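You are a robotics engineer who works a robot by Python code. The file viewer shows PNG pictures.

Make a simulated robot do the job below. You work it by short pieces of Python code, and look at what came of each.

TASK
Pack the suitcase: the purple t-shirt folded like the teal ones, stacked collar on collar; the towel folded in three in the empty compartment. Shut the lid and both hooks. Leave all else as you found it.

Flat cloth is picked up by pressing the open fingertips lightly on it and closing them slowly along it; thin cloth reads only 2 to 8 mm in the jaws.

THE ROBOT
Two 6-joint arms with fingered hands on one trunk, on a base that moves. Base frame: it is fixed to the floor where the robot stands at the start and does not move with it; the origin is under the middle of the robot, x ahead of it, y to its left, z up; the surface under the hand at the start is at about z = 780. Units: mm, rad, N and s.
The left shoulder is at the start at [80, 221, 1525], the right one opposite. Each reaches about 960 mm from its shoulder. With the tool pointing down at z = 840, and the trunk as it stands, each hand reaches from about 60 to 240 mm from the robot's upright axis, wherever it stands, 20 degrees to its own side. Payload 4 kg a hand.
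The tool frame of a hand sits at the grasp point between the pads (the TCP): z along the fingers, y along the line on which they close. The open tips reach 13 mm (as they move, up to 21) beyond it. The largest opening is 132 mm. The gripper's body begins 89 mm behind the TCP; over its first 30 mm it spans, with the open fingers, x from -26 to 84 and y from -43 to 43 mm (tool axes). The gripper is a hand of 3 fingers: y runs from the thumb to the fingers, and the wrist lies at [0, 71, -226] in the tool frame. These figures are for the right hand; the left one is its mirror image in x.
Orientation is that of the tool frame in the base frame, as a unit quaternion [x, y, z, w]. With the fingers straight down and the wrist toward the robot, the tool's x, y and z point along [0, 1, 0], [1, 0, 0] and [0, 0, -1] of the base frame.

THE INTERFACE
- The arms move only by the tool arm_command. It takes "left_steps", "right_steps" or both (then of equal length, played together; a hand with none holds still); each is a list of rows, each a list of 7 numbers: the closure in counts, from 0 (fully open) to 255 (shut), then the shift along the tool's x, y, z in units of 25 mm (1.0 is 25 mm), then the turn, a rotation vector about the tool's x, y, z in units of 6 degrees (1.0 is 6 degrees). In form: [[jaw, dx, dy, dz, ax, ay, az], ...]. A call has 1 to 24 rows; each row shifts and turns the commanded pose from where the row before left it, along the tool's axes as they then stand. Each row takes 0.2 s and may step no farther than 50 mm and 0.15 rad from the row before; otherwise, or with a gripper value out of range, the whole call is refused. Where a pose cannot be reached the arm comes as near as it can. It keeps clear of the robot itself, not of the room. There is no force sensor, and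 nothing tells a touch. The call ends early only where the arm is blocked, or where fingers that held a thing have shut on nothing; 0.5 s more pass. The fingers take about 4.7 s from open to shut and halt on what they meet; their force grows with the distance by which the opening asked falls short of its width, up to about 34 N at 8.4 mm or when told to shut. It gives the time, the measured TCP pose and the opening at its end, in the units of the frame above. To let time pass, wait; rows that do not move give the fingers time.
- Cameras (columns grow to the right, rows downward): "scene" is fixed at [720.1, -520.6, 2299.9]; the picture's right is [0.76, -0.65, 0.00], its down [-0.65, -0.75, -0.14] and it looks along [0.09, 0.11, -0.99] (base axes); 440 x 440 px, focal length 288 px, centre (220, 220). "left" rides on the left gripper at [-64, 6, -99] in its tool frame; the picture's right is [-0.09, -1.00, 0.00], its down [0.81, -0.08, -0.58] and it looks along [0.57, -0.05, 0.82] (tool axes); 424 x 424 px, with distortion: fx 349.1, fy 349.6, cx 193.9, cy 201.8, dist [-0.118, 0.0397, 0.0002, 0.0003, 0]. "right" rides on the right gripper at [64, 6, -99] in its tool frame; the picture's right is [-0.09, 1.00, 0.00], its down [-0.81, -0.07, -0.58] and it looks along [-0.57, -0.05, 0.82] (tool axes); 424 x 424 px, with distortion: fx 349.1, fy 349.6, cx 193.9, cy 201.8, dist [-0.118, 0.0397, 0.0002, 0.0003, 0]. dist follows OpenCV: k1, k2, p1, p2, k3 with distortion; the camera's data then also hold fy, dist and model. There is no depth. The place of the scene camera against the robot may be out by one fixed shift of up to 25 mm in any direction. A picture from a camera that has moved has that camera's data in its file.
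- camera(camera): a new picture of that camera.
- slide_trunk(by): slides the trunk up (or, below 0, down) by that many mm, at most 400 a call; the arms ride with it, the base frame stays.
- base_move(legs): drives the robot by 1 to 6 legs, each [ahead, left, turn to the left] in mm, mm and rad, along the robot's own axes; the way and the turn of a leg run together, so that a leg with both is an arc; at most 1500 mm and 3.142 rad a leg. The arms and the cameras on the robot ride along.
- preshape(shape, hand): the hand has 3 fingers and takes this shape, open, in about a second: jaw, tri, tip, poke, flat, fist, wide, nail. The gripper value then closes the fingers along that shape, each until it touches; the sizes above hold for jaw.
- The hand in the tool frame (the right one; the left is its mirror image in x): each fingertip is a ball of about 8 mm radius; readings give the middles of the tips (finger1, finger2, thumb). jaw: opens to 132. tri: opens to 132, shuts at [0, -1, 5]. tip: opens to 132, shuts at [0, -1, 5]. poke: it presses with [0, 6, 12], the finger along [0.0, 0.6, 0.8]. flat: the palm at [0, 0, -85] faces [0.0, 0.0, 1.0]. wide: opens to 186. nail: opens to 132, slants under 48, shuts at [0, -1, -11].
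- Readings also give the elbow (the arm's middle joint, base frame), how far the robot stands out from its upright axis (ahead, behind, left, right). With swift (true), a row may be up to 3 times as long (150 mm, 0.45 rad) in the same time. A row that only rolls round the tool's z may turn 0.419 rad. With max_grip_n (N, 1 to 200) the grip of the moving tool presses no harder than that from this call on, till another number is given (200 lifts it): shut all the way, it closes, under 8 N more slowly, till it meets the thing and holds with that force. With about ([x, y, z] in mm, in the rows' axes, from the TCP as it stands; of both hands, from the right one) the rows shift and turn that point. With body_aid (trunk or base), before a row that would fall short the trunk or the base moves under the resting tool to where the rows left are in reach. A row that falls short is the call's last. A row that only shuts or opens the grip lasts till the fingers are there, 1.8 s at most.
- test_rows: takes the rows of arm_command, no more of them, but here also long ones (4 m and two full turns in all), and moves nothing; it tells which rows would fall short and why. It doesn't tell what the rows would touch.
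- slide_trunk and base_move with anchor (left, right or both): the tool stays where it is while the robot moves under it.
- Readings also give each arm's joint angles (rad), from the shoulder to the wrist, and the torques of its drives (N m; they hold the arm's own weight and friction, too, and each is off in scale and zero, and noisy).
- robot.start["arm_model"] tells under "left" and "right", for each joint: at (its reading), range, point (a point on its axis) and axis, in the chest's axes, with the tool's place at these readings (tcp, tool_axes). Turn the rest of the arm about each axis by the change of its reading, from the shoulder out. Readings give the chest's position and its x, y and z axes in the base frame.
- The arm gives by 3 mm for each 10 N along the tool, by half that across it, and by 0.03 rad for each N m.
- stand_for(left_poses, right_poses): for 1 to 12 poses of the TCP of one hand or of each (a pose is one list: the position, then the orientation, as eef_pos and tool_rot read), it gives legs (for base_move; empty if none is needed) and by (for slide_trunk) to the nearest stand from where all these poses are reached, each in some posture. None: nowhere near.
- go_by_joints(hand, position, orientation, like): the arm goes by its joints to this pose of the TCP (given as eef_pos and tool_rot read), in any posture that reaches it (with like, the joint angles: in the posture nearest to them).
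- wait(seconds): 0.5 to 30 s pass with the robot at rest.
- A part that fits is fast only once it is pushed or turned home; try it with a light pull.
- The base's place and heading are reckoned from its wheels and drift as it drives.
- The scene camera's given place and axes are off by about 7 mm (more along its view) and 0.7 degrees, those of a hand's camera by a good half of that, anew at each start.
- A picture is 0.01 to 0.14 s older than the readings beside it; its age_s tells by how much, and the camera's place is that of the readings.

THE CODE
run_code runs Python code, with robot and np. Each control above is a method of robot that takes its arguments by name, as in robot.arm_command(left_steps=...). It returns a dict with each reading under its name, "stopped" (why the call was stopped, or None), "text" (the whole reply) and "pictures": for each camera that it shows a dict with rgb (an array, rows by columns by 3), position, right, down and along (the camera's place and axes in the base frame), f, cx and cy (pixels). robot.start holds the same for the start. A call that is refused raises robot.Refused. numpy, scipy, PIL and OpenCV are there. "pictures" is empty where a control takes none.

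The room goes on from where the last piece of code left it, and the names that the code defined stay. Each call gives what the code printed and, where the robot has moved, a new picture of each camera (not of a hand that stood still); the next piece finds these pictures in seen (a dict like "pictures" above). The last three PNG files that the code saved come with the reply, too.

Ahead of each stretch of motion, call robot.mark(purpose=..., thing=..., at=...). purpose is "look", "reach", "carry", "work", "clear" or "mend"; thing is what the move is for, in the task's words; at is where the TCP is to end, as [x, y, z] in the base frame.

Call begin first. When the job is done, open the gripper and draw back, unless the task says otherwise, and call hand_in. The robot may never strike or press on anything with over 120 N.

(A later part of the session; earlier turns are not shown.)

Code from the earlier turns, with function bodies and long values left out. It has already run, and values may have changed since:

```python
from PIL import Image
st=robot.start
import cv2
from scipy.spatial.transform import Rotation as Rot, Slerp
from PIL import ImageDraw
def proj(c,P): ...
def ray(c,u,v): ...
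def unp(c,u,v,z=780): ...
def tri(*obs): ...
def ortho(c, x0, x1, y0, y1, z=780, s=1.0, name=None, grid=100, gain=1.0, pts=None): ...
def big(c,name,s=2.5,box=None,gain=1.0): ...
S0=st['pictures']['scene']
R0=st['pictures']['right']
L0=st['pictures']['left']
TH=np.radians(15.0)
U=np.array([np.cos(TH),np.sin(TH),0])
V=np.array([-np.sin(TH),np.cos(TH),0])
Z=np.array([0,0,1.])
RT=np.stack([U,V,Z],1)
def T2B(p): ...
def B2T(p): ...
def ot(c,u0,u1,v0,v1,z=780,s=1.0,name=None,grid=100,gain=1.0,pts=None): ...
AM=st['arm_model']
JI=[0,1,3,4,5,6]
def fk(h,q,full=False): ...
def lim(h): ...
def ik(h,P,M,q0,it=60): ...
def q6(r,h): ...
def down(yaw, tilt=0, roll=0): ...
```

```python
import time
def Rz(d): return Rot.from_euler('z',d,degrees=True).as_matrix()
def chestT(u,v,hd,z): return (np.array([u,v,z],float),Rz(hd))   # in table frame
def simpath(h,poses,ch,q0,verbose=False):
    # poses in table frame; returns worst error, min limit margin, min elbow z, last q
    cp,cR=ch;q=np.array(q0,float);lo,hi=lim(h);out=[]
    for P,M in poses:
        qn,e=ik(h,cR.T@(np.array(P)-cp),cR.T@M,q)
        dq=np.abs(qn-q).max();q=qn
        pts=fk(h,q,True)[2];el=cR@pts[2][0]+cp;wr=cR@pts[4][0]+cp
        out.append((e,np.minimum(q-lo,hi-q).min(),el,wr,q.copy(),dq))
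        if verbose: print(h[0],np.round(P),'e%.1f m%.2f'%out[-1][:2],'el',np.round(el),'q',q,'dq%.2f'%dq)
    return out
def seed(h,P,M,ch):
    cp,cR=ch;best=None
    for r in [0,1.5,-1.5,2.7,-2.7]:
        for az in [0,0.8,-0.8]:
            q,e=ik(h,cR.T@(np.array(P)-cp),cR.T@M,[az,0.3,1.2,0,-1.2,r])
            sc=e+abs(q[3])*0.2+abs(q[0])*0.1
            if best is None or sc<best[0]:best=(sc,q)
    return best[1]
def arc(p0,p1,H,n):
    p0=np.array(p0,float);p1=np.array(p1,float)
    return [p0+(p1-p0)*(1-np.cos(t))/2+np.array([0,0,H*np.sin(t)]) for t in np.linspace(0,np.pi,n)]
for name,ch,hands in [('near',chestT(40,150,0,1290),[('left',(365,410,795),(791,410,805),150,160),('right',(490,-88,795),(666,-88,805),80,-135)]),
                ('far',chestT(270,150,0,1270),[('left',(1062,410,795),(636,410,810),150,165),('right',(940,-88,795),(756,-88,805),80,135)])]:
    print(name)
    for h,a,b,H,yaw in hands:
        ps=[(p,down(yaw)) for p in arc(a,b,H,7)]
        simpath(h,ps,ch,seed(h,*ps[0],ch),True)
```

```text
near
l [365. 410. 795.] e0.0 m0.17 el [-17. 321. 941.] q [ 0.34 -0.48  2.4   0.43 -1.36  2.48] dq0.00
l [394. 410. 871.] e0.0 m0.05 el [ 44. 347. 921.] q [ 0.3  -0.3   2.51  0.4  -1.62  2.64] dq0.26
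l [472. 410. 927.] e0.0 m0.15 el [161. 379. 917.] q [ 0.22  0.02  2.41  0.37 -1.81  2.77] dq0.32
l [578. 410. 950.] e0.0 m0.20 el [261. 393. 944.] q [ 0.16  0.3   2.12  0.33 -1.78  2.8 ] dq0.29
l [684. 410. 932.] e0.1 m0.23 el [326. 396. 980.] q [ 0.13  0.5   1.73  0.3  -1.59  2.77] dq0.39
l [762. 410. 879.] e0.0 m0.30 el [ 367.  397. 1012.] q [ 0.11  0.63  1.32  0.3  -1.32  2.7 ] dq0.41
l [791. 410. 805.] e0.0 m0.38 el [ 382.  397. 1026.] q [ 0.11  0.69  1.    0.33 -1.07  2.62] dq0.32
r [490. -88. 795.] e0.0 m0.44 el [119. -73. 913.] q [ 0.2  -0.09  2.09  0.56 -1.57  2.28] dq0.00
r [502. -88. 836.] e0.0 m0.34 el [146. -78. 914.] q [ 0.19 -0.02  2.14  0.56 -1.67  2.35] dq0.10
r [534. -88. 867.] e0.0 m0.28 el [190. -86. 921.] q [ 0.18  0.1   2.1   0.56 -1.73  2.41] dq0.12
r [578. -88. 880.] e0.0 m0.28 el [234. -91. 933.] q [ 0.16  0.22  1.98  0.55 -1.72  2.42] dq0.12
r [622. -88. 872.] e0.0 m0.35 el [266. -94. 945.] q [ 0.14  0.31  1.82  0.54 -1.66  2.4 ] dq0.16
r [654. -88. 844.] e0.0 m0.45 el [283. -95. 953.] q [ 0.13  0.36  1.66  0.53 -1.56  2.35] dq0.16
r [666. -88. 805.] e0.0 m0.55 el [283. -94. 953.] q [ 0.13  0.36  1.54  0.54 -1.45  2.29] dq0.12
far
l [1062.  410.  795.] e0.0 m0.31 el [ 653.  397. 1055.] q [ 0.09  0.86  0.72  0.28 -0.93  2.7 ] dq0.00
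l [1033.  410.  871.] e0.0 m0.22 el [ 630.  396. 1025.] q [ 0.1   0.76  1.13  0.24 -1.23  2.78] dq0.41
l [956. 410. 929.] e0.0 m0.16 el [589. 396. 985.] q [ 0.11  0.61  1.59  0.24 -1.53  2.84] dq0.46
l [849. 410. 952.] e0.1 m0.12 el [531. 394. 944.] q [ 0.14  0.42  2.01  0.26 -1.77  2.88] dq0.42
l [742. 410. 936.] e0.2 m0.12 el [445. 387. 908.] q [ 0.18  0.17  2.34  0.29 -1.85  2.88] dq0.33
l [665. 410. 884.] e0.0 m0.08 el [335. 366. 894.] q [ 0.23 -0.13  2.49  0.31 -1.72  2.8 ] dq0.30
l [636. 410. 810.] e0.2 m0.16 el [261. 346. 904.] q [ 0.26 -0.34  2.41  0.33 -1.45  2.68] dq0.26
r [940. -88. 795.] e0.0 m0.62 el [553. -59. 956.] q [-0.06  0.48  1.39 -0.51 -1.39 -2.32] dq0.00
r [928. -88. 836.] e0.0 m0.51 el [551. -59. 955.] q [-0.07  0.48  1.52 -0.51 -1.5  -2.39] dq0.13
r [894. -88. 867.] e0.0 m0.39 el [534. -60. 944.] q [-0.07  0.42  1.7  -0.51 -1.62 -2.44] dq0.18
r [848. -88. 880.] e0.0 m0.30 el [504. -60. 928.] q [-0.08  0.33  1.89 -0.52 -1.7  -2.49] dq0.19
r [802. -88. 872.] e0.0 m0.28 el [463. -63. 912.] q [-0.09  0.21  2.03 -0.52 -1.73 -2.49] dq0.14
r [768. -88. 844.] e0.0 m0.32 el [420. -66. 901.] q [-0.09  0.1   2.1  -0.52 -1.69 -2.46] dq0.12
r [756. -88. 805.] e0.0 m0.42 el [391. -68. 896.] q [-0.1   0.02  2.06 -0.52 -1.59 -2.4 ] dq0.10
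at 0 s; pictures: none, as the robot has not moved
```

```python
HS=['left','right']
last=dict(st);CMD={};JAW={'left':0,'right':0};LOG=[]
def meas(h,r=None):
    r=r or last
    return B2T(r[h+'_eef_pos']),RT.T@Rot.from_quat(r[h+'_tool_rot']).as_matrix()
def sync(hs=HS):
    for h in hs: CMD[h]=meas(h)
def base():
    x,y,a=last['robot x, y, heading'];p=B2T([x,y,0]);return np.array([p[0],p[1],np.degrees(a-TH)])
def chest():
    return B2T(last['chest position']),RT.T@np.array(last['chest axes']).T
def upd(r):
    last.update({k:v for k,v in r.items() if k!='pictures'});LOG.append({k:v for k,v in r.items() if k!='pictures'})
    if r.get('stopped'): print('STOPPED:',r['stopped'])
    return r
def tips(h):
    P,M=meas(h);return np.array(last[h+'_fingertips'])@M.T+P
def show(hs=HS):
    print('t',last['clock'],'base',base(),'chest z',last['chest position'][2])
    for h in hs:
        P,M=meas(h)
        print(h,'P',P,'cmd-P',CMD[h][0]-P,'z',M[:,2],'yaw %.1f'%np.degrees(np.arctan2(M[1,1],M[0,1])),'w',last[h+'_width'],'jaw',round(JAW[h]))
        print('   tips',last[h+'_fingertips'],'q',q6(last,h),'tq',np.array(last[h+'_joint torques'])[JI])
def leg_to(u,v,hd,frm=None):
    b=base() if frm is None else frm
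    d=Rz(-b[2])[:2,:2]@(np.array([u,v])-b[:2]);t=np.radians(hd-b[2])
    if abs(t)>1e-4:
        A=np.array([[np.sin(t)/t,-(1-np.cos(t))/t],[(1-np.cos(t))/t,np.sin(t)/t]]);d=np.linalg.solve(A,d)
    return [float(d[0]),float(d[1]),float(t)]
def drive(u,v,hd,**kw):
    r=upd(robot.base_move(legs=[leg_to(u,v,hd)],**kw));sync();return r
def trunk(by,**kw):
    r=upd(robot.slide_trunk(by=float(by),**kw));sync();return r
def mark(p,thing,at): robot.mark(purpose=p,thing=thing,at=[float(x) for x in T2B(at)])
def torows(h,seq):
    P,M=CMD[h];rows=[]
    for p,m,j in seq:
        d=M.T@(np.array(p)-P)/25;a=Rot.from_matrix(M.T@m).as_rotvec()/np.radians(6)
        rows.append([float(np.clip(j,0,255))]+[float(x) for x in d]+[float(x) for x in a]);P,M=np.array(p,float),m
    return rows
def pad(seqs):
    n=max(len(s) for s in seqs.values())
    return {h:list(s)+[s[-1]]*(n-len(s)) for h,s in seqs.items()},n
def play(seqs,**kw):
    seqs,n=pad(seqs);k=int(np.ceil(n/24));m=int(np.ceil(n/k))
    for i in range(0,n,m):
        a={h+'_steps':torows(h,s[i:i+m]) for h,s in seqs.items()}
        r=upd(robot.arm_command(**a,**kw))
        for h,s in seqs.items():
            p,M,j=s[i:i+m][-1];CMD[h]=(np.array(p,float),M);JAW[h]=j
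        if r.get('stopped'): print(r['text'][:600]);sync(list(seqs));break
    return r
def test(seqs):
    seqs,n=pad(seqs)
    r=robot.test_rows(**{h+'_steps':torows(h,s[:24]) for h,s in seqs.items()});print(r['text'][:700])
def check(seqs,ch=None,q0=None,verbose=False):
    res={}
    for h,s in seqs.items():
        o=simpath(h,[(p,m) for p,m,j in s],ch or chest(),q0[h] if q0 else q6(last,h),verbose)
        rows=np.array(torows(h,s))
        print(h,'n',len(s),'err %.1f margin %.2f elbow z %.0f maxdq %.2f'%(max(x[0] for x in o),min(x[1] for x in o),min(x[2][2] for x in o),max(x[5] for x in o)),'step %.0f mm %.3f rad'%(np.linalg.norm(rows[1:,1:4],axis=1).max(initial=0)*25,np.linalg.norm(rows[1:,4:],axis=1).max(initial=0)*np.radians(6)),'qend',o[-1][4])
        res[h]=o[-1][4]
    return res
def ease(n,e=0.25):
    t=(np.arange(n)+0.5)/n;w=np.minimum(1,np.minimum(t,1-t)/e*0.8+0.2) if e>0 else np.ones(n)
    return np.cumsum(w)/w.sum()
def jpath(h,P,M,jaw,n,qg=None,ch=None,q0=None):
    # joint-space glide from the commanded pose, corrected to end exactly at P, M
    cp,cR=ch or chest();qa=q6(last,h) if q0 is None else q0
    qb=ik(h,cR.T@(np.array(P)-cp),cR.T@M,seed(h,P,M,(cp,cR)) if qg is None else qg)[0]
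    def F(q): p,m=fk(h,q);return cR@p+cp,cR@m
    pa,ma=F(qa);pb,mb=F(qb);ea=CMD[h][0]-pa;eb=np.array(P)-pb
    ra=Rot.from_matrix(CMD[h][1]@ma.T).as_rotvec();rb=Rot.from_matrix(M@mb.T).as_rotvec()
    out=[]
    for s in ease(n,0.12):
        p,m=F(qa+(qb-qa)*s);out.append((p+ea*(1-s)+eb*s,Rot.from_rotvec(ra*(1-s)+rb*s).as_matrix()@m,JAW[h]+(jaw-JAW[h])*s))
    return out
def line(h,P,M=None,jaw=None,n=5,frm=None,e=0.25):
    P0,M0,j0=frm if frm is not None else (*CMD[h],JAW[h])
    M=M0 if M is None else M;jaw=j0 if jaw is None else jaw
    rv=Rot.from_matrix(M@M0.T).as_rotvec()
    return [(P0+(np.array(P,float)-P0)*s,Rot.from_rotvec(rv*s).as_matrix()@M0,j0+(jaw-j0)*s) for s in ease(n,e)]
def cam(n):
    c=robot.camera(camera=n)['pictures'][n];return c
def unt(c,u,v,z=780): return B2T(unp(c,u,v,z))
def pt(c,P): return proj(c,T2B(P))
sync()
mark('reach','purple t-shirt',(365,410,880))
drive(40,150,0);show()
sq={'left':jpath('left',(365,410,880),down(160),165,24),'right':jpath('right',(490,-88,880),down(-135),165,24)}
check(sq,verbose=True)
test(sq)
```

```text
t 2.4 base [ 42.58 155.06   0.58] chest z 1525.2
left P [499.32 662.65 878.7 ] cmd-P [0. 0. 0.] z [-0. -0. -1.] yaw 0.5 w 131.9 jaw 0
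   tips [[-12.4, 73.6, 4.6], [12.6, 74.0, 5.6], [-0.6, -74.6, 3.8]] q [ 0.56  0.45  0.94 -0.38 -1.98 -0.6 ] tq [ 1.23 20.35  7.4  -0.15 -0.32 -0.07]
right P [ 638.69  235.42 1004.6 ] cmd-P [0. 0. 0.] z [-0.  0. -1.] yaw 0.5 w 131.9 jaw 0
   tips [[12.0, 73.8, 5.7], [-11.8, 73.9, 4.5], [0.7, -75.5, 3.4]] q [-0.46  0.92  0.48  0.33 -2.02  0.51] tq [-0.92 22.59  6.54  0.32 -0.25 -0.1 ]
l [501. 662. 875.] e0.0 m0.05 el [ 290.  484. 1205.] q [ 0.55  0.45  0.92 -0.36 -1.95 -0.55] dq0.05
l [504. 661. 868.] e0.0 m0.08 el [ 283.  478. 1199.] q [ 0.54  0.42  0.96 -0.34 -1.92 -0.47] dq0.08
l [508. 659. 860.] e0.0 m0.12 el [ 272.  470. 1192.] q [ 0.53  0.38  1.   -0.3  -1.88 -0.35] dq0.12
l [511. 656. 853.] e0.0 m0.17 el [ 260.  460. 1184.] q [ 0.52  0.34  1.05 -0.26 -1.84 -0.22] dq0.13
l [512. 652. 848.] e0.0 m0.22 el [ 247.  451. 1177.] q [ 0.51  0.29  1.1  -0.22 -1.79 -0.09] dq0.13
l [512. 648. 844.] e0.0 m0.26 el [ 234.  441. 1171.] q [ 0.5   0.25  1.15 -0.18 -1.74  0.05] dq0.13
l [509. 643. 841.] e0.0 m0.31 el [ 220.  432. 1166.] q [ 0.49  0.2   1.2  -0.14 -1.7   0.18] dq0.13
l [505. 637. 839.] e0.0 m0.36 el [ 206.  423. 1161.] q [ 0.47  0.16  1.25 -0.1  -1.65  0.31] dq0.13
l [500. 630. 838.] e0.0 m0.41 el [ 192.  415. 1157.] q [ 0.46  0.11  1.3  -0.06 -1.6   0.45] dq0.13
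l [492. 622. 838.] e0.0 m0.45 el [ 178.  407. 1154.] q [ 0.45  0.06  1.35 -0.02 -1.55  0.58] dq0.13
l [484. 613. 838.] e0.0 m0.50 el [ 163.  399. 1151.] q [ 0.44  0.02  1.4   0.02 -1.51  0.71] dq0.13
l [474. 603. 838.] e0.0 m0.55 el [ 148.  391. 1150.] q [ 0.43 -0.03  1.45  0.06 -1.46  0.85] dq0.13
l [463. 591. 839.] e0.0 m0.60 el [ 132.  384. 1149.] q [ 0.41 -0.07  1.5   0.1  -1.41  0.98] dq0.13
l [451. 578. 839.] e0.0 m0.64 el [ 117.  377. 1149.] q [ 0.4  -0.12  1.55  0.14 -1.36  1.11] dq0.13
l [440. 564. 840.] e0.0 m0.69 el [ 101.  370. 1149.] q [ 0.39 -0.16  1.6   0.19 -1.32  1.25] dq0.13
l [428. 548. 841.] e0.0 m0.74 el [  85.  364. 1151.] q [ 0.38 -0.21  1.64  0.23 -1.27  1.38] dq0.13
l [416. 531. 843.] e0.0 m0.79 el [  70.  359. 1153.] q [ 0.36 -0.25  1.69  0.27 -1.22  1.52] dq0.13
l [405. 513. 846.] e0.0 m0.82 el [  54.  353. 1156.] q [ 0.35 -0.29  1.74  0.31 -1.17  1.65] dq0.13
l [395. 493. 850.] e0.0 m0.78 el [  38.  349. 1159.] q [ 0.34 -0.34  1.79  0.35 -1.12  1.78] dq0.13
l [385. 472. 855.] e0.0 m0.73 el [  22.  344. 1164.] q [ 0.33 -0.38  1.84  0.39 -1.08  1.92] dq0.13
l [377. 451. 862.] e0.0 m0.68 el [   6.  340. 1169.] q [ 0.32 -0.43  1.89  0.43 -1.03  2.05] dq0.13
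l [371. 431. 870.] e0.0 m0.64 el [  -7.  337. 1174.] q [ 0.31 -0.47  1.93  0.47 -0.98  2.17] dq0.12
l [367. 418. 876.] e0.0 m0.61 el [ -17.  335. 1178.] q [ 0.3  -0.5   1.96  0.49 -0.96  2.25] dq0.08
l [365. 410. 880.] e0.0 m0.59 el [ -22.  334. 1180.] q [ 0.29 -0.51  1.98  0.5  -0.94  2.3 ] dq0.05
left n 24 err 0.0 margin 0.05 elbow z 1149 maxdq 0.13 step 24 mm 0.155 rad qend [ 0.29 -0.51  1.98  0.5  -0.94  2.3 ]
r [642. 229. 999.] e0.2 m0.05 el [ 420.   84. 1340.] q [-0.45  0.96  0.38  0.32 -1.95  0.51] dq0.09
r [646. 217. 990.] e0.0 m0.07 el [ 416.   75. 1328.] q [-0.43  0.92  0.43  0.33 -1.94  0.56] dq0.05
r [652. 199. 977.] e0.0 m0.09 el [ 410.   62. 1311.] q [-0.4   0.87  0.51  0.35 -1.92  0.62] dq0.07
r [657. 178. 963.] e0.0 m0.12 el [ 402.   48. 1294.] q [-0.37  0.81  0.58  0.36 -1.89  0.7 ] dq0.07
r [659. 157. 951.] e0.0 m0.15 el [ 393.   34. 1278.] q [-0.34  0.75  0.65  0.38 -1.86  0.77] dq0.07
r [660. 137. 939.] e0.0 m0.18 el [ 383.   21. 1263.] q [-0.31  0.7   0.71  0.39 -1.82  0.84] dq0.07
r [659. 116. 928.] e0.0 m0.22 el [ 372.    9. 1249.] q [-0.27  0.65  0.77  0.4  -1.79  0.91] dq0.07
r [657.  96. 918.] e0.0 m0.25 el [ 360.   -3. 1236.] q [-0.24  0.6   0.84  0.42 -1.75  0.98] dq0.07
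r [652.  76. 908.] e0.0 m0.29 el [ 347.  -14. 1224.] q [-0.21  0.55  0.9   0.43 -1.72  1.05] dq0.07
r [646.  57. 900.] e0.0 m0.32 el [ 334.  -24. 1213.] q [-0.18  0.49  0.96  0.45 -1.68  1.12] dq0.07
r [639.  39. 893.] e0.0 m0.36 el [ 319.  -33. 1203.] q [-0.14  0.44  1.02  0.46 -1.65  1.18] dq0.07
r [630.  22. 886.] e0.0 m0.39 el [ 303.  -41. 1193.] q [-0.11  0.39  1.08  0.47 -1.61  1.25] dq0.07
r [620.   6. 880.] e0.0 m0.43 el [ 287.  -48. 1185.] q [-0.08  0.34  1.14  0.49 -1.58  1.32] dq0.07
r [609. -10. 876.] e0.0 m0.47 el [ 270.  -55. 1177.] q [-0.05  0.29  1.19  0.5  -1.54  1.39] dq0.07
r [597. -24. 872.] e0.0 m0.50 el [ 253.  -60. 1170.] q [-0.01  0.24  1.25  0.51 -1.5   1.46] dq0.07
r [584. -36. 869.] e0.0 m0.54 el [ 235.  -64. 1164.] q [ 0.02  0.19  1.31  0.53 -1.47  1.53] dq0.07
r [571. -48. 867.] e0.0 m0.58 el [ 216.  -66. 1159.] q [ 0.05  0.14  1.37  0.54 -1.43  1.6 ] dq0.07
r [557. -58. 867.] e0.0 m0.61 el [ 198.  -68. 1155.] q [ 0.09  0.09  1.43  0.56 -1.39  1.67] dq0.07
r [543. -66. 867.] e0.0 m0.65 el [ 179.  -68. 1152.] q [ 0.12  0.04  1.48  0.57 -1.36  1.74] dq0.07
r [529. -74. 869.] e0.0 m0.69 el [ 161.  -67. 1150.] q [ 0.15 -0.01  1.54  0.58 -1.32  1.8 ] dq0.07
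r [515. -80. 872.] e0.0 m0.72 el [ 142.  -65. 1149.] q [ 0.18 -0.06  1.6   0.6  -1.28  1.87] dq0.07
r [503. -84. 875.] e0.0 m0.76 el [ 125.  -62. 1148.] q [ 0.21 -0.1   1.65  0.61 -1.25  1.93] dq0.06
r [494. -87. 878.] e0.0 m0.78 el [ 114.  -60. 1148.] q [ 0.23 -0.13  1.69  0.62 -1.23  1.98] dq0.04
r [490. -88. 880.] e0.1 m0.79 el [ 108.  -58. 1149.] q [ 0.24 -0.15  1.71  0.62 -1.22  2.  ] dq0.02
right n 24 err 0.2 margin 0.05 elbow z 1148 maxdq 0.09 step 25 mm 0.113 rad qend [ 0.24 -0.15  1.71  0.62 -1.22  2.  ]
left hand would fall short: row 21, 22, 23, 24 (row 21: the arm would meet the robot's body; short by 23.0 mm and 0.14 rad; the last pose is in reach with the trunk moved by 50.0 mm; with body_aid the robot looks for a place from which the rows are in reach)
left fingertips at the last pose, as now bent (base frame): [[173.0, 508.0, 876.0], [170.0, 484.0, 876.0], [320.0, 483.0, 877.0]]
right fingertips at the last pose, as now bent (base frame): [[468.0, -30.0, 877.0], [447.0, -18.0, 877.0], [532.0, 105.0, 878.0]]
at 2 s; pictures: scene, right, left
```

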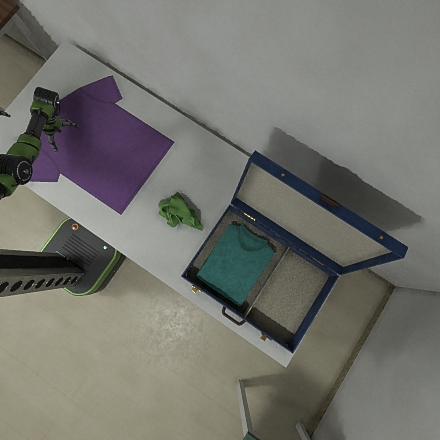

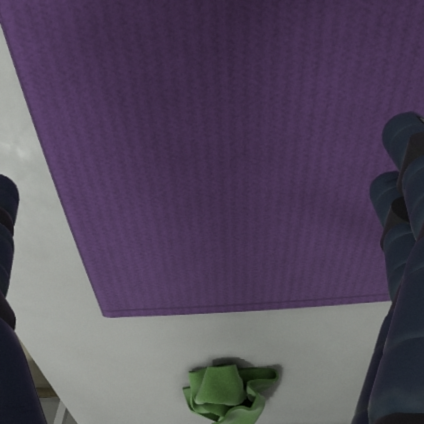

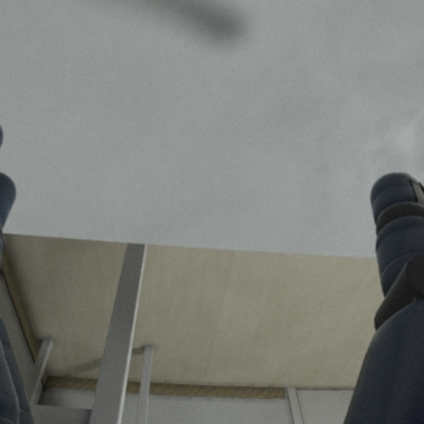

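```python
def tst(h,poses,short=True):
    r=robot.test_rows(**{h+'_steps':torows(h,[(p,m,JAW[h]) for p,m in poses])})
    t=r['text'].split('\n')[0]
    return t[:200]
for cz in [1290,1400]:
  for yaw in [90,115,135,160]:
    dz=1525-cz
    P=np.array([365,410,795+dz]);M=down(yaw)
    s=jpath('left',P,M,0,12)
    q=check({'left':s})
    print(cz,yaw,tst('left',[(p,m) for p,m,j in s]))
```

```text
left n 12 err 38.6 margin 0.00 elbow z 1149 maxdq 0.21 step 50 mm 0.179 rad qend [ 0.39 -0.27  2.26  0.78 -2.01  1.55]
1290 90 left hand would fall short: row 5, 6, 7, 8, 9, 10, 11, 12 (row 5: joint 5 at its end (1 is at the shoulder); short by 19.0 mm and 0.122 rad; the last pose is in reach with the trunk moved by 50.0 mm; 
left n 12 err 0.0 margin 0.04 elbow z 1149 maxdq 0.22 step 54 mm 0.217 rad qend [ 0.41 -0.36  2.32  0.73 -1.85  1.84]
1290 115 every row is in reach
left n 12 err 0.1 margin 0.05 elbow z 1149 maxdq 0.25 step 57 mm 0.244 rad qend [ 0.39 -0.44  2.37  0.64 -1.62  2.09]
1290 135 left hand would fall short: row 12 (row 12: the arm would meet the robot's body; short by 30.0 mm and 0.122 rad; the last pose is in reach with the trunk moved by -50.0 mm; with body_aid the robot loo
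left n 12 err 0.1 margin 0.06 elbow z 1149 maxdq 0.28 step 58 mm 0.291 rad qend [ 0.29 -0.51  2.41  0.41 -1.33  2.51]
1290 160 left hand would fall short: row 11, 12 (row 11: the arm would meet the robot's body; short by 53.0 mm and 0.262 rad; the last pose is in reach with the trunk moved by 50.0 mm; with body_aid the robot 
left n 12 err 0.0 margin 0.04 elbow z 1149 maxdq 0.17 step 41 mm 0.159 rad qend [ 0.39 -0.32  1.96  0.67 -1.88  1.31]
1400 90 every row is in reach
left n 12 err 0.0 margin 0.05 elbow z 1149 maxdq 0.20 step 46 mm 0.204 rad qend [ 0.41 -0.4   2.02  0.7  -1.6   1.62]
1400 115 every row is in reach
left n 12 err 0.1 margin 0.06 elbow z 1149 maxdq 0.23 step 48 mm 0.250 rad qend [ 0.39 -0.46  2.06  0.66 -1.35  1.89]
1400 135 left hand would fall short: row 11, 12 (row 11: the arm would meet the robot's body; short by 15.0 mm and 0.07 rad; the last pose is in reach with the trunk moved by -150.0 mm; with body_aid the robot
left n 12 err 0.1 margin 0.08 elbow z 1149 maxdq 0.27 step 51 mm 0.304 rad qend [ 0.29 -0.53  2.1   0.47 -1.04  2.36]
1400 160 left hand would fall short: row 10, 11, 12 (row 10: the arm would meet the robot's body; short by 4.0 mm and 0.017 rad; the last pose is in reach with the trunk moved by 50.0 mm; with body_aid the rob
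at 2 s; pictures: scene
```

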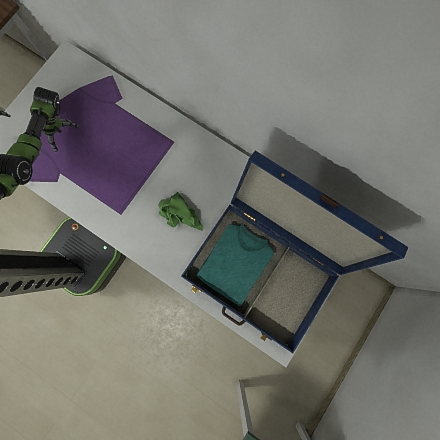

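```python
sq={'left':jpath('left',(392,410,868),down(118),150,22),'right':jpath('right',(495,-95,868),down(-135),150,22)}
q=check(sq)
t=robot.test_rows(**{h+'_steps':torows(h,s) for h,s in sq.items()})['text'];print(t)
cp,cR=chest()
for cz in [1450,1380,1310]:
    for h in HS: print(cz,h,ik(h,cR.T@(sq[h][-1][0]-np.r_[cp[:2],cz]),cR.T@sq[h][-1][1],q[h]))
print('minz',min(p[2] for p,m,j in sq['left']))
if 'every row' in t:
    mark('reach','purple t-shirt',(392,410,868))
    play(sq);show()
```

```text
left n 22 err 0.2 margin 0.05 elbow z 1149 maxdq 0.11 step 22 mm 0.120 rad qend [ 0.37 -0.32  1.82  0.7  -1.44  1.61]
right n 22 err 0.2 margin 0.06 elbow z 1148 maxdq 0.09 step 27 mm 0.123 rad qend [ 0.26 -0.13  1.65  0.64 -1.2   1.96]
every row is in reach
left fingertips at the last pose, as now bent (base frame): [[230.0, 559.0, 864.0], [212.0, 543.0, 864.0], [322.0, 442.0, 865.0]]
right fingertips at the last pose, as now bent (base frame): [[474.0, -35.0, 864.0], [454.0, -23.0, 864.0], [539.0, 100.0, 866.0]]
1450 left (array([ 0.37, -0.34,  2.05,  0.69, -1.6 ,  1.75]), np.float64(0.0986142979946576))
1450 right (array([ 0.26, -0.14,  1.88,  0.6 , -1.38,  2.1 ]), np.float64(0.11563793390677095))
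1380 left (array([ 0.37, -0.31,  2.23,  0.71, -1.77,  1.88]), np.float64(0.003989913405749404))
1380 right (array([ 0.26, -0.11,  2.05,  0.59, -1.55,  2.21]), np.float64(0.0038722920237433006))
1310 left (array([ 0.37, -0.24,  2.39,  0.76, -1.94,  2.05]), np.float64(0.0009333054123952694))
1310 right (array([ 0.26, -0.03,  2.2 ,  0.59, -1.73,  2.33]), np.float64(0.0005384666941426889))
minz 835.5358935033685
t 8.0 base [ 42.58 155.06   0.58] chest z 1525.2
left P [391.49 410.15 868.7 ] cmd-P [ 0.51 -0.15 -0.7 ] z [ 0.  0. -1.] yaw 117.9 w 55.7 jaw 150
   tips [[-12.1, 34.3, 4.6], [12.4, 35.1, 4.7], [-0.8, -36.7, 4.1]] q [ 0.36 -0.33  1.83  0.7  -1.44  1.61] tq [ 0.78  2.35  8.74  0.4  -0.01 -0.08]
right P [493.62 -95.82 869.3 ] cmd-P [ 1.38  0.82 -1.3 ] z [ 0. -0. -1.] yaw -134.9 w 53.5 jaw 150
   tips [[12.4, 35.6, 6.6], [-12.0, 35.1, 6.6], [0.0, -35.9, 4.2]] q [ 0.27 -0.13  1.66  0.64 -1.21  1.96] tq [-0.73  6.04  7.09  0.35  0.28 -0.17]
at 8 s; pictures: scene, right, left
```

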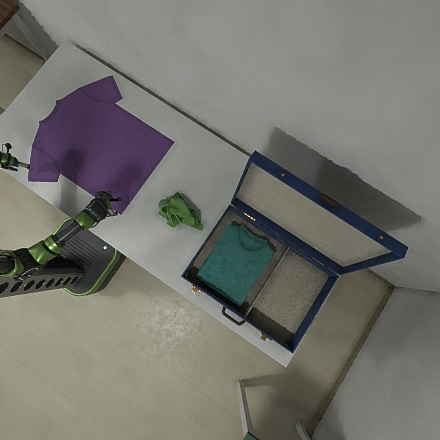

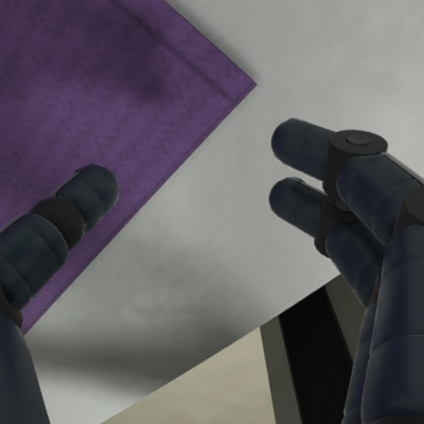

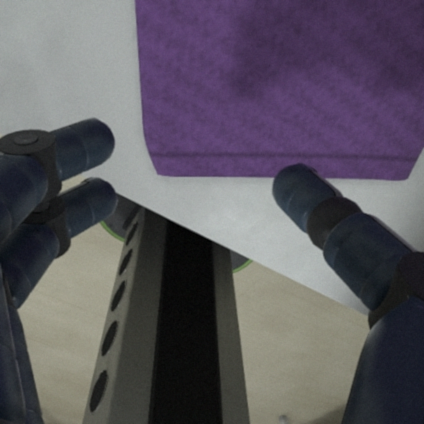

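```python
R1=seen['right'];L1=seen['left'];S1=seen['scene']
for z in [770,780,790]:
    print(z,'R1 hem',unt(R1,256.5,84,z),'R0',unt(R0,93,134,z),'| L tip',unt(L1,156,175,z),'low',unt(L1,408,179,z))
print(tri((R1,256.5,84),(R0,93,134)))
mark('reach','purple t-shirt',(392,410,868))
trunk(-205,anchor='both');show()
ot(S1,250,1150,-250,700,780,1.2,'o.png',gain=1.3)
```

```text
770 R1 hem [ 471.49 -125.17  770.  ] R0 [ 467.57 -127.16  770.  ] | L tip [332.81 402.14 770.  ] low [425.46 256.92 770.  ]
780 R1 hem [ 474.7  -126.26  780.  ] R0 [ 472.06 -124.09  780.  ] | L tip [338.44 404.32 780.  ] low [426.41 266.43 780.  ]
790 R1 hem [ 477.92 -127.35  790.  ] R0 [ 476.55 -121.01  790.  ] | L tip [344.07 406.49 790.  ] low [427.36 275.94 790.  ]
(array([488.45,   1.04, 776.54]), [1.5, 1.5])
t 11.5 base [ 42.58 155.06   0.58] chest z 1321.1
left P [390.37 409.83 869.2 ] cmd-P [0. 0. 0.] z [ 0.  0. -1.] yaw 117.9 w 55.7 jaw 150
   tips [[-12.1, 34.3, 4.6], [12.4, 35.1, 4.7], [-0.8, -36.7, 4.1]] q [ 0.36 -0.26  2.38  0.74 -1.92  2.02] tq [ 0.54  4.33  8.18  0.41  0.18 -0.08]
right P [493.04 -95.67 870.3 ] cmd-P [0. 0. 0.] z [ 0.  0. -1.] yaw -134.9 w 53.5 jaw 150
   tips [[12.4, 35.6, 6.6], [-12.0, 35.1, 6.6], [0.0, -35.9, 4.2]] q [ 0.27 -0.05  2.19  0.6  -1.71  2.31] tq [-0.21  7.7   7.23  0.37  0.39 -0.12]
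at 12 s; pictures: scene, o.png
```

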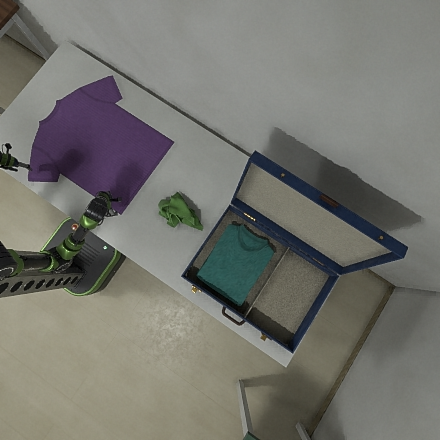

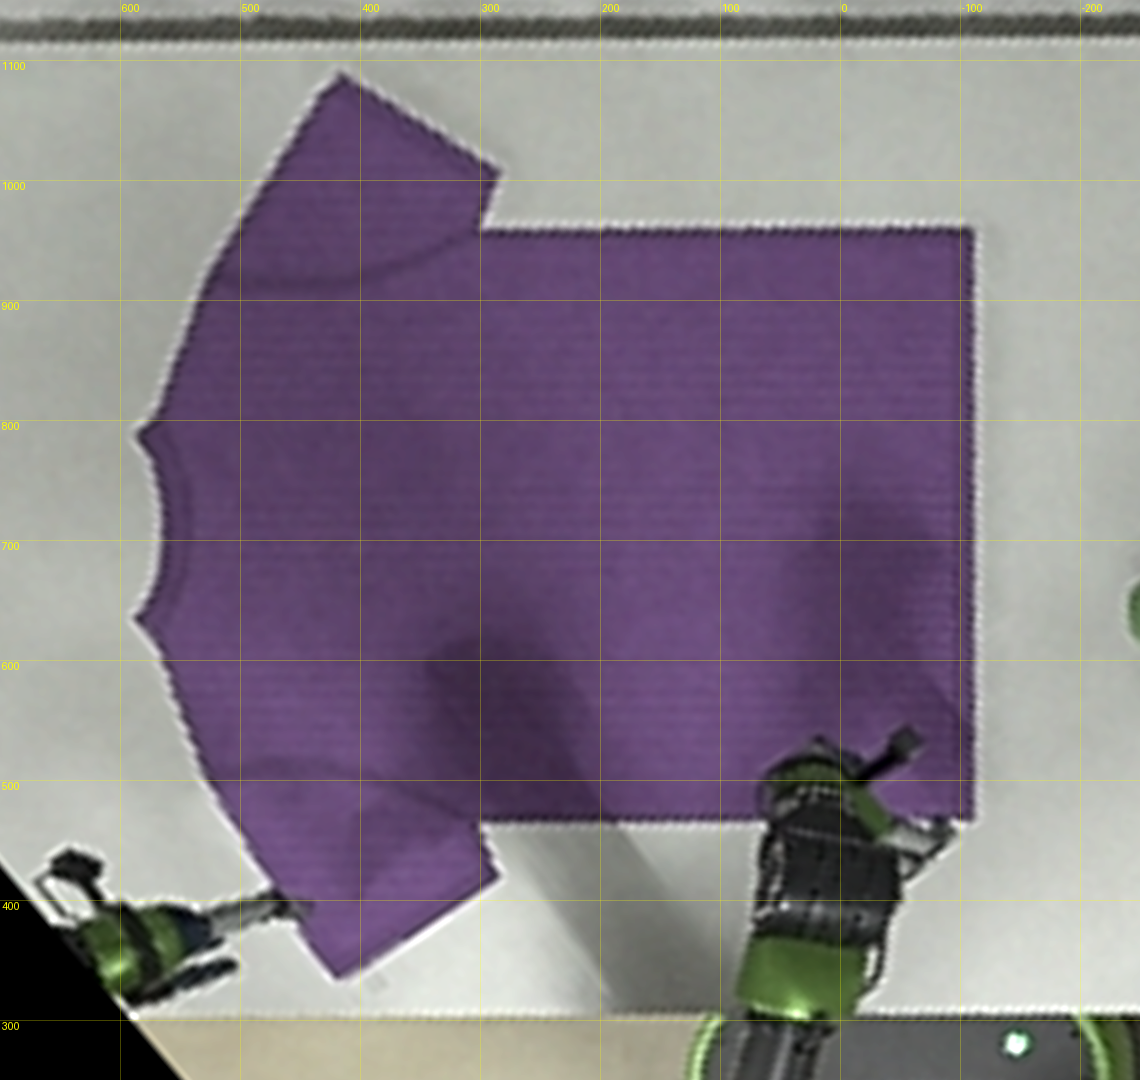

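```python
def w2j(w): return float(np.clip(150+(54.6-w)*150/77.4,0,255))
gL=np.array([379,381.]);gR=np.array([474,-126.])+52*np.array([.707,.707])
sq={'left':line('left',[*gL,812],down(124),w2j(48),5),'right':line('right',[*gR,812],down(-135),w2j(48),5)}
check(sq)
mark('reach','purple t-shirt',[*gL,795])
r=play(sq);show()
```

```text
left n 5 err 0.2 margin 0.13 elbow z 950 maxdq 0.07 step 16 mm 0.026 rad qend [ 0.26 -0.39  2.29  0.66 -1.63  2.03]
right n 5 err 0.2 margin 0.32 elbow z 944 maxdq 0.04 step 15 mm 0.001 rad qend [ 0.23 -0.06  2.02  0.57 -1.54  2.24]
t 13.0 base [ 42.58 155.06   0.58] chest z 1321.2
left P [378.78 380.84 811.5 ] cmd-P [0.22 0.16 0.5 ] z [-0.01  0.   -1.  ] yaw 123.8 w 47.2 jaw 163
   tips [[-12.6, 32.3, 4.9], [12.5, 31.8, 5.0], [0.2, -32.8, 3.1]] q [ 0.26 -0.39  2.3   0.65 -1.64  2.03] tq [ 0.26  0.89  8.69  0.39  0.39 -0.11]
right P [510.41 -89.56 811.5 ] cmd-P [0.35 0.32 0.5 ] z [ 0.  0. -1.] yaw -134.9 w 48.7 jaw 163
   tips [[11.9, 32.0, 4.9], [-11.8, 31.3, 4.5], [0.3, -32.8, 4.1]] q [ 0.24 -0.07  2.03  0.58 -1.54  2.23] tq [-0.69  7.04  7.01  0.35  0.59 -0.26]
at 13 s; pictures: scene, right, left
```

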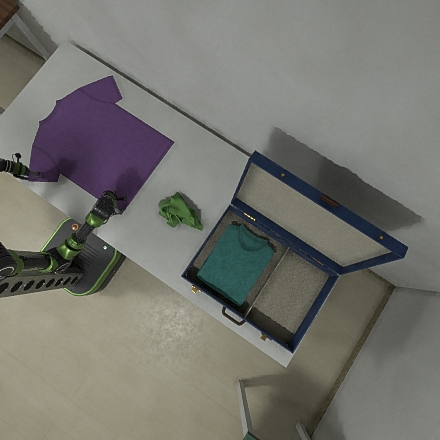

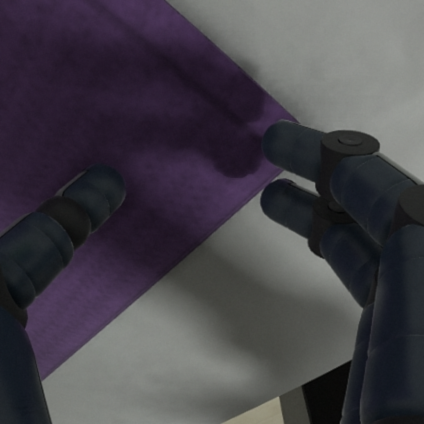

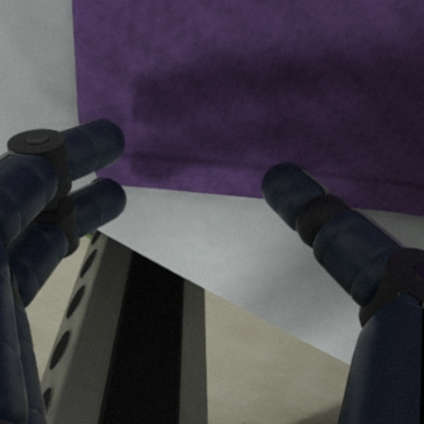

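```python
R2=seen['right'];L2=seen['left']
def pmask(c):
    a=cv2.GaussianBlur(c['rgb'].astype(float),(0,0),1);return ((a[...,0]+a[...,2])/2-a[...,1])/(a.sum(-1)/3+5)
def contour(c,thr=0.2):
    m=(pmask(c)>thr).astype(np.uint8);cs,_=cv2.findContours(m,cv2.RETR_LIST,cv2.CHAIN_APPROX_NONE)
    p=max(cs,key=len)[:,0,:];return p[(p.min(1)>2)&(p.max(1)<421)]
def edgefit(c,box,z):
    p=contour(c);p=p[(p[:,0]>box[0])&(p[:,0]<box[2])&(p[:,1]>box[1])&(p[:,1]<box[3])]
    return np.array([unt(c,a,b,z)[:2] for a,b in p])
cd=np.array([.843,.538])
for z in [770,775,780,785,790]:
    a=edgefit(R1,(150,0,250,70),z);b=edgefit(R2,(150,0,280,100),z)
    c_=edgefit(R1,(130,95,250,220),z);d=edgefit(R2,(130,195,255,310),z)
    e=edgefit(L1,(165,165,265,185),z);f=edgefit(L2,(135,175,255,210),z)
    print(z,'side u',a[:,0].mean().round(1),b[:,0].mean().round(1),'hem v',c_[:,1].mean().round(1),d[:,1].mean().round(1),'cuff',(e@cd).mean().round(1),(f@cd).mean().round(1))
print(tips('left'),tips('right'))
ot(R2,440,600,-170,0,780,4,'a.png',grid=20,gain=1.5,pts=tips('right'));ot(L2,300,460,300,460,780,4,'b.png',grid=20,gain=1.5,pts=tips('left'))
```

```text
770 side u 511.7 526.6 hem v -61.9 -37.6 cuff 497.4 495.9
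775 side u 512.3 527.5 hem v -64.1 -41.3 cuff 500.4 499.2
780 side u 512.9 528.5 hem v -66.2 -45.0 cuff 503.3 502.4
785 side u 513.5 529.4 hem v -68.3 -48.6 cuff 506.3 505.7
790 side u 514.1 530.3 hem v -70.5 -52.3 cuff 509.2 509.0
[[371.26 414.7  806.68]
 [350.68 400.33 806.69]
 [396.82 353.47 808.26]] [[ 496.25 -120.62  806.6 ]
 [ 479.96 -103.39  807.  ]
 [ 533.78  -66.54  807.4 ]]
at 13 s; pictures: a.png, b.png
```

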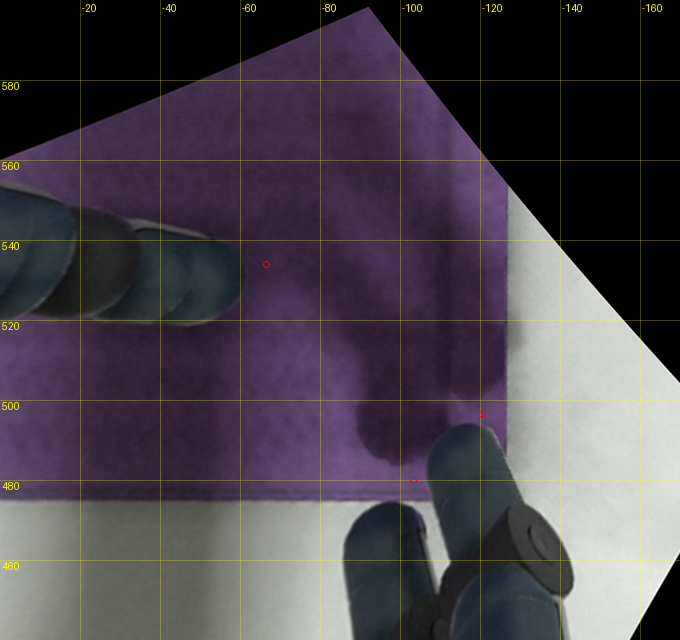

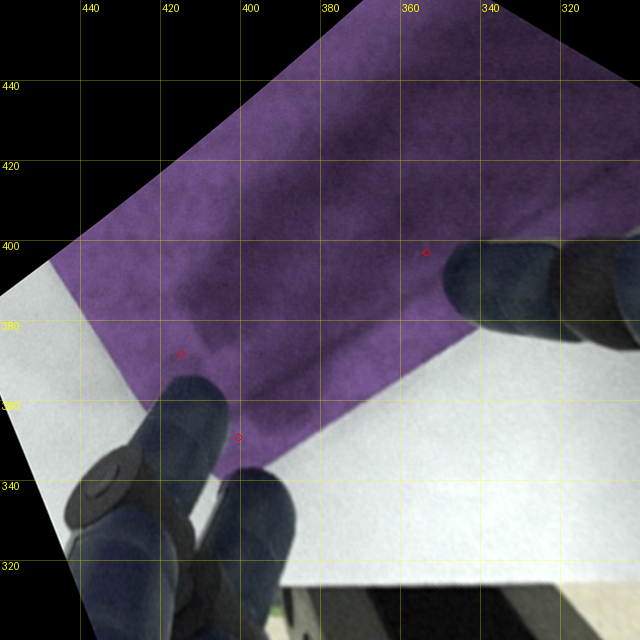

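```python
sq={'left':line('left',[*gL+[1,-1],790],n=4),'right':line('right',[*gR+[1,1],790],n=4)}
r=play(sq);show()
print(tips('left'),tips('right'))
```

```text
t 14.3 base [ 42.49 155.09   0.58] chest z 1321.5
left P [380.01 380.41 795.2 ] cmd-P [-0.01 -0.41 -5.2 ] z [ 0.  0. -1.] yaw 124.0 w 48.5 jaw 163
   tips [[-12.6, 32.3, 4.9], [12.5, 31.8, 5.0], [0.2, -32.8, 3.1]] q [ 0.25 -0.4   2.26  0.65 -1.58  2.  ] tq [ 0.09 -3.27  3.58 -0.35 -0.08 -0.04]
right P [511.03 -89.2  794.4 ] cmd-P [ 0.74  0.97 -4.4 ] z [ 0.   -0.01 -1.  ] yaw -135.0 w 49.3 jaw 163
   tips [[11.9, 30.6, 3.8], [-11.7, 30.6, 4.5], [0.0, -33.7, 4.5]] q [ 0.23 -0.08  1.98  0.57 -1.5   2.21] tq [-0.76  4.19  4.03 -0.35  0.23 -0.29]
[[372.38 414.23 790.3 ]
 [351.86 399.77 790.15]
 [398.2  353.12 792.13]] [[ 497.8  -119.27  790.74]
 [ 481.12 -102.58  789.93]
 [ 534.87  -65.41  789.8 ]]
at 15 s; pictures: scene, right, left
```

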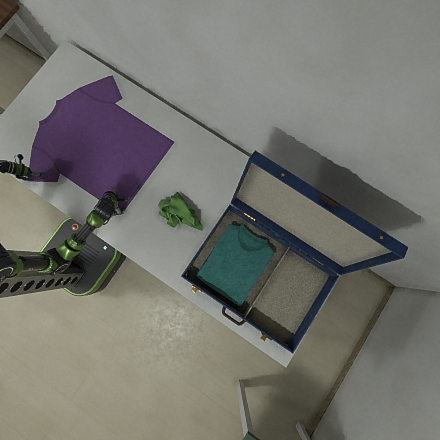

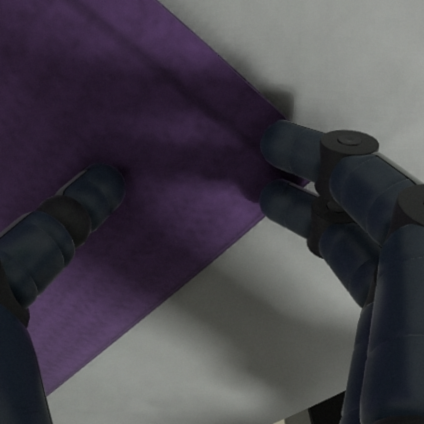

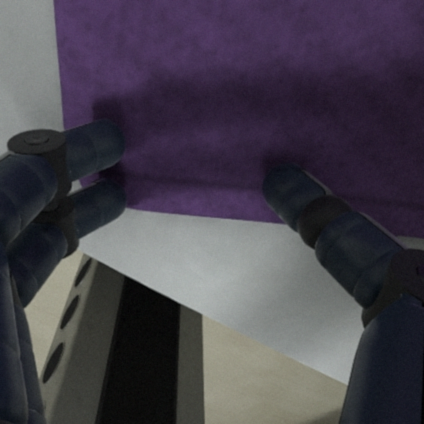

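```python
mark('reach','purple t-shirt',[*gL,793])
pl=CMD['left'][0].copy();pr=CMD['right'][0].copy();pl[2]=pr[2]=792.5
sq={'left':line('left',pl,None,w2j(32),4,e=0),'right':line('right',pr+np.array([.707,.707,0])*7,None,w2j(32),4,e=0)}
r=play(sq);show()
print(tips('left'),tips('right'))
```

```text
t 16.3 base [ 42.58 155.06   0.58] chest z 1321.5
left P [380.13 380.48 795.7 ] cmd-P [-0.13 -0.48 -3.2 ] z [ 0.  0. -1.] yaw 124.2 w 31.4 jaw 194
   tips [[-11.3, 22.9, 5.7], [12.0, 24.2, 5.4], [0.2, -24.9, 3.6]] q [ 0.25 -0.4   2.26  0.65 -1.58  2.01] tq [ 0.67 -0.75  5.1   0.07 -0.07 -0.03]
right P [516.45 -84.03 795.1 ] cmd-P [ 0.26  0.74 -2.6 ] z [ 0.01 -0.   -1.  ] yaw -134.9 w 32.2 jaw 194
   tips [[12.1, 23.1, 5.8], [-11.6, 22.4, 5.0], [0.4, -24.4, 4.5]] q [ 0.22 -0.07  1.97  0.57 -1.49  2.22] tq [ 0.63  5.63  4.63  0.03  0.13 -0.17]
[[376.61 405.77 790.  ]
 [356.6  393.76 790.3 ]
 [393.95 359.77 792.1 ]] [[ 508.75 -108.94  789.28]
 [ 492.45  -91.71  789.96]
 [ 533.99  -67.04  790.69]]
at 17 s; pictures: scene, right, left
```

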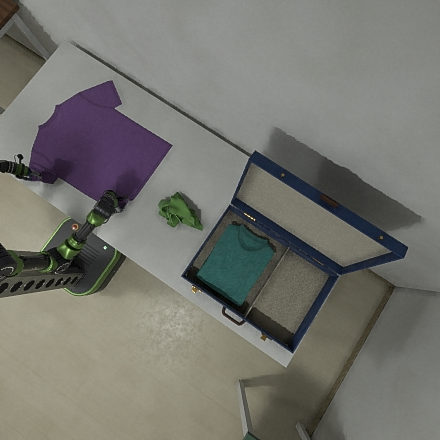

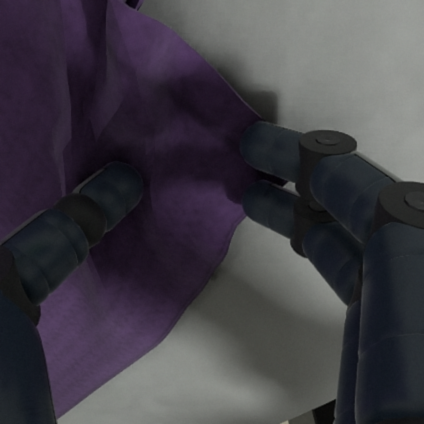

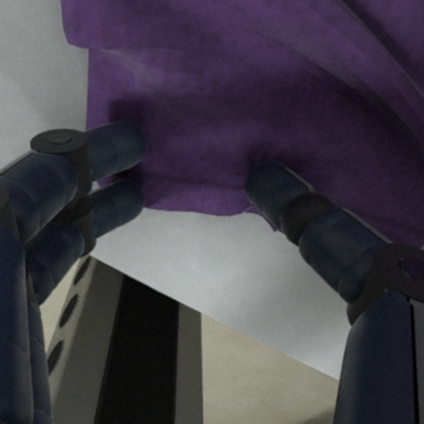

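```python
S2=seen['scene']
ot(S2,250,1150,-250,700,780,1.2,'o.png',gain=1.3)
big(seen['right'],'a.png',2,gain=1.8);big(seen['left'],'b.png',2,gain=1.8)
```

```text
at 17 s; pictures: o.png, a.png, b.png
```

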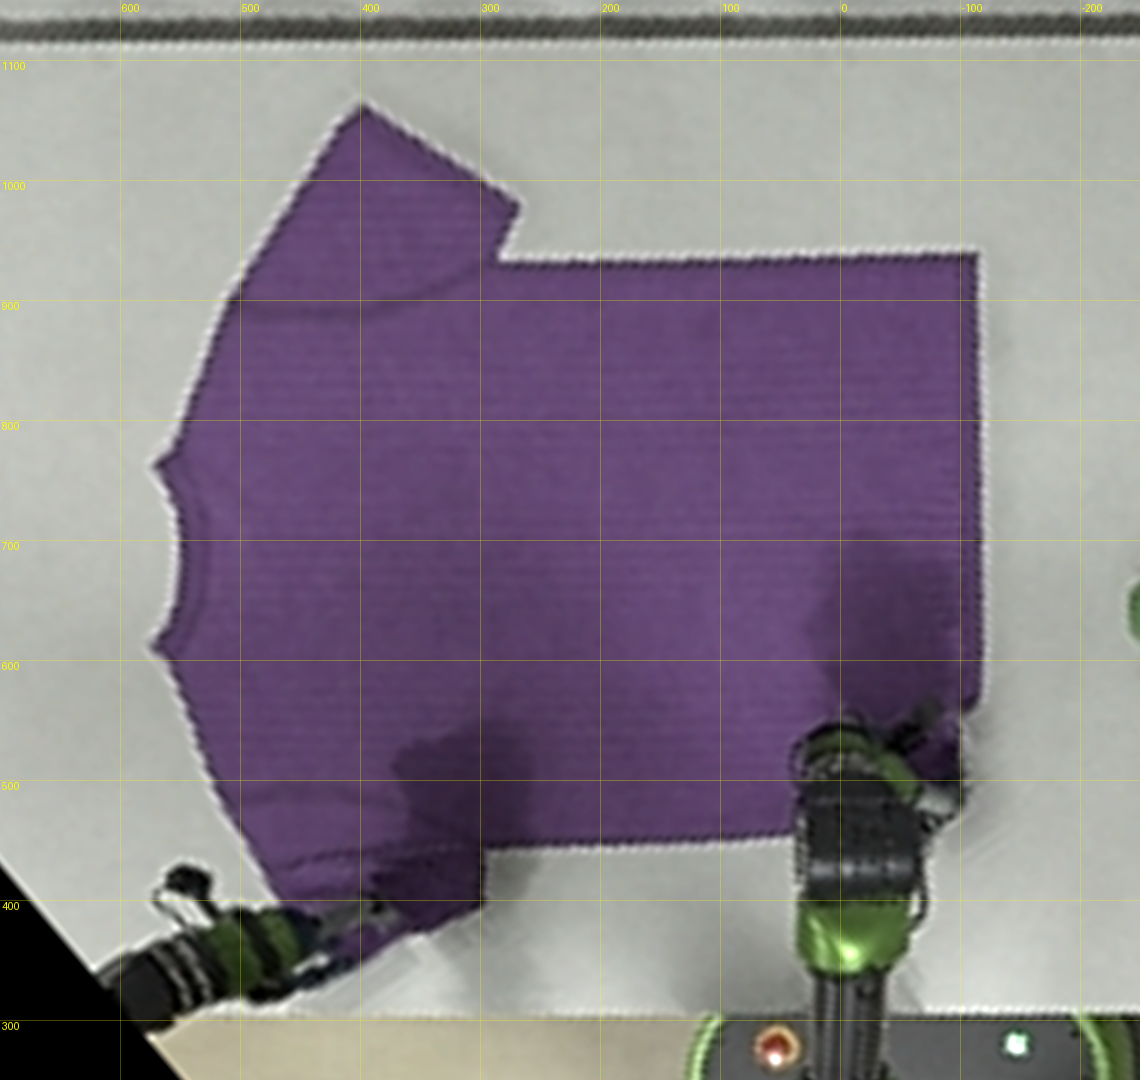

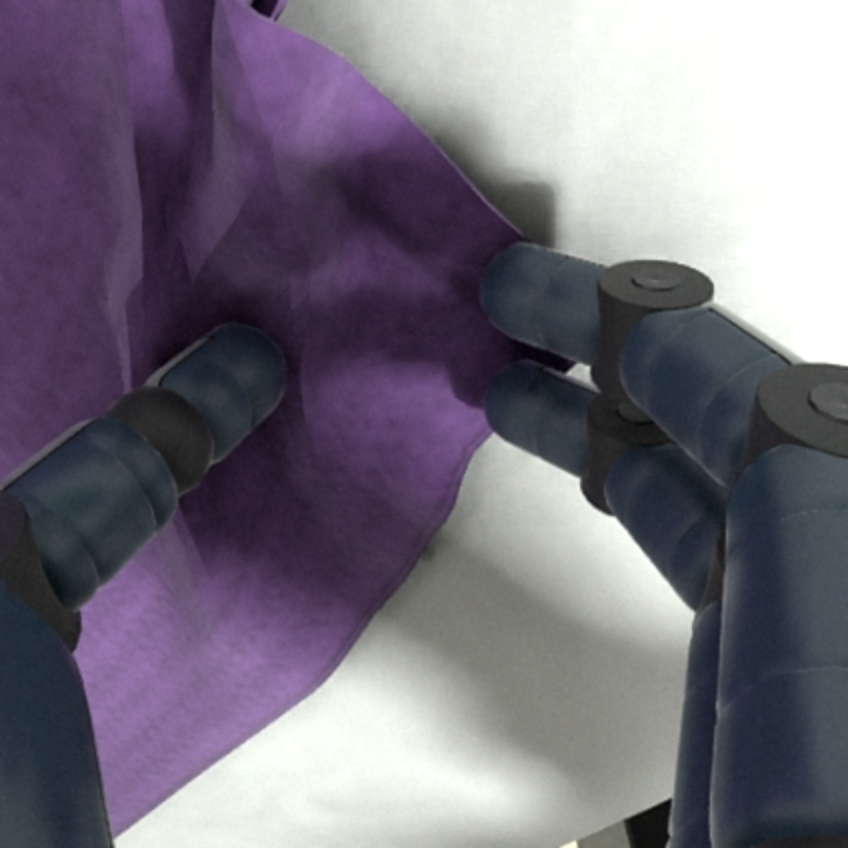

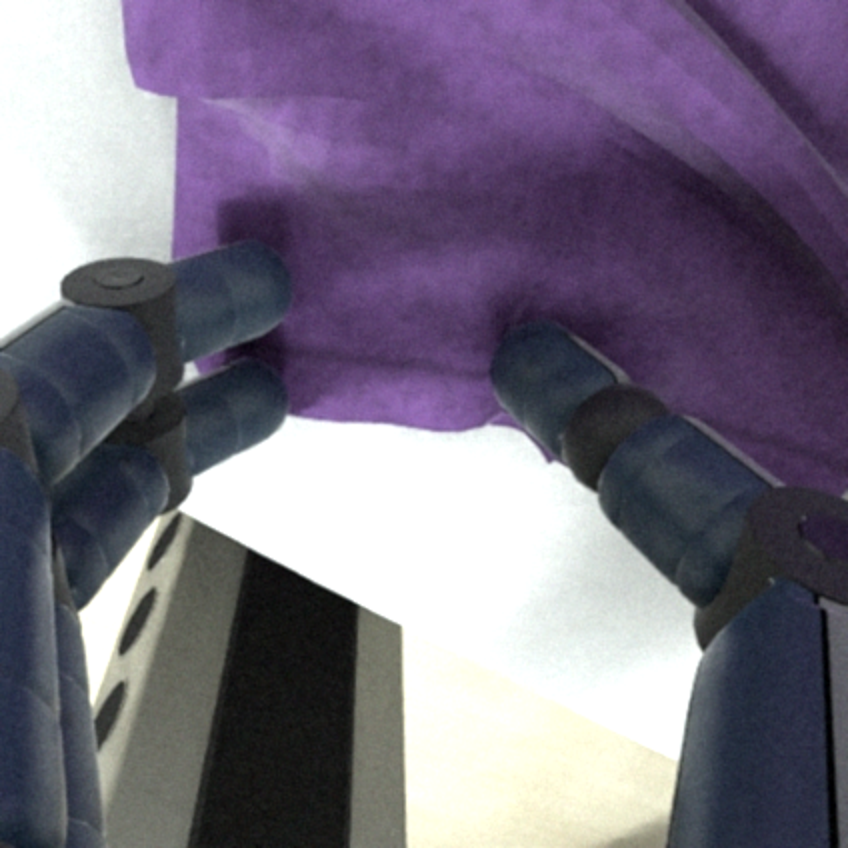

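```python
pl=CMD['left'][0].copy();pr=CMD['right'][0].copy();pl[2]=pr[2]=794.3
a=line('left',pl,None,200,1,e=0);b=line('right',pr,None,200,1,e=0)
a+=line('left',pl,None,255,6,frm=a[-1],e=0);b+=line('right',pr+np.array([.707,.707,0])*12,None,255,6,frm=b[-1],e=0)
a+=[a[-1]]*2;b+=[b[-1]]*2
a+=line('left',a[-1][0]+[8,0,35],n=3,frm=a[-1]);b+=line('right',b[-1][0]+[0,0,25],n=3,frm=b[-1])
r=play({'left':a,'right':b});show()
```

```text
t 20.7 base [ 42.58 155.06   0.58] chest z 1321.2
left P [387.76 379.99 829.  ] cmd-P [0.24 0.01 0.3 ] z [-0.01 -0.   -1.  ] yaw 124.2 w 9.8 jaw 255
   tips [[-12.5, 5.2, 2.0], [12.5, 7.0, 3.2], [-0.3, -6.0, -0.7]] q [ 0.24 -0.36  2.33  0.65 -1.67  2.09] tq [ 0.53  2.99  8.7   0.31  0.2  -0.01]
right P [524.67 -75.36 818.9 ] cmd-P [0.52 0.56 0.4 ] z [ 0.  0. -1.] yaw -134.9 w 13.9 jaw 255
   tips [[12.1, 7.9, 1.9], [-12.0, 8.1, 2.1], [0.3, -7.8, 0.3]] q [ 0.19 -0.04  2.01  0.56 -1.54  2.28] tq [ 0.1   8.4   7.62  0.41  0.42 -0.15]
at 21 s; pictures: scene, right, left
```

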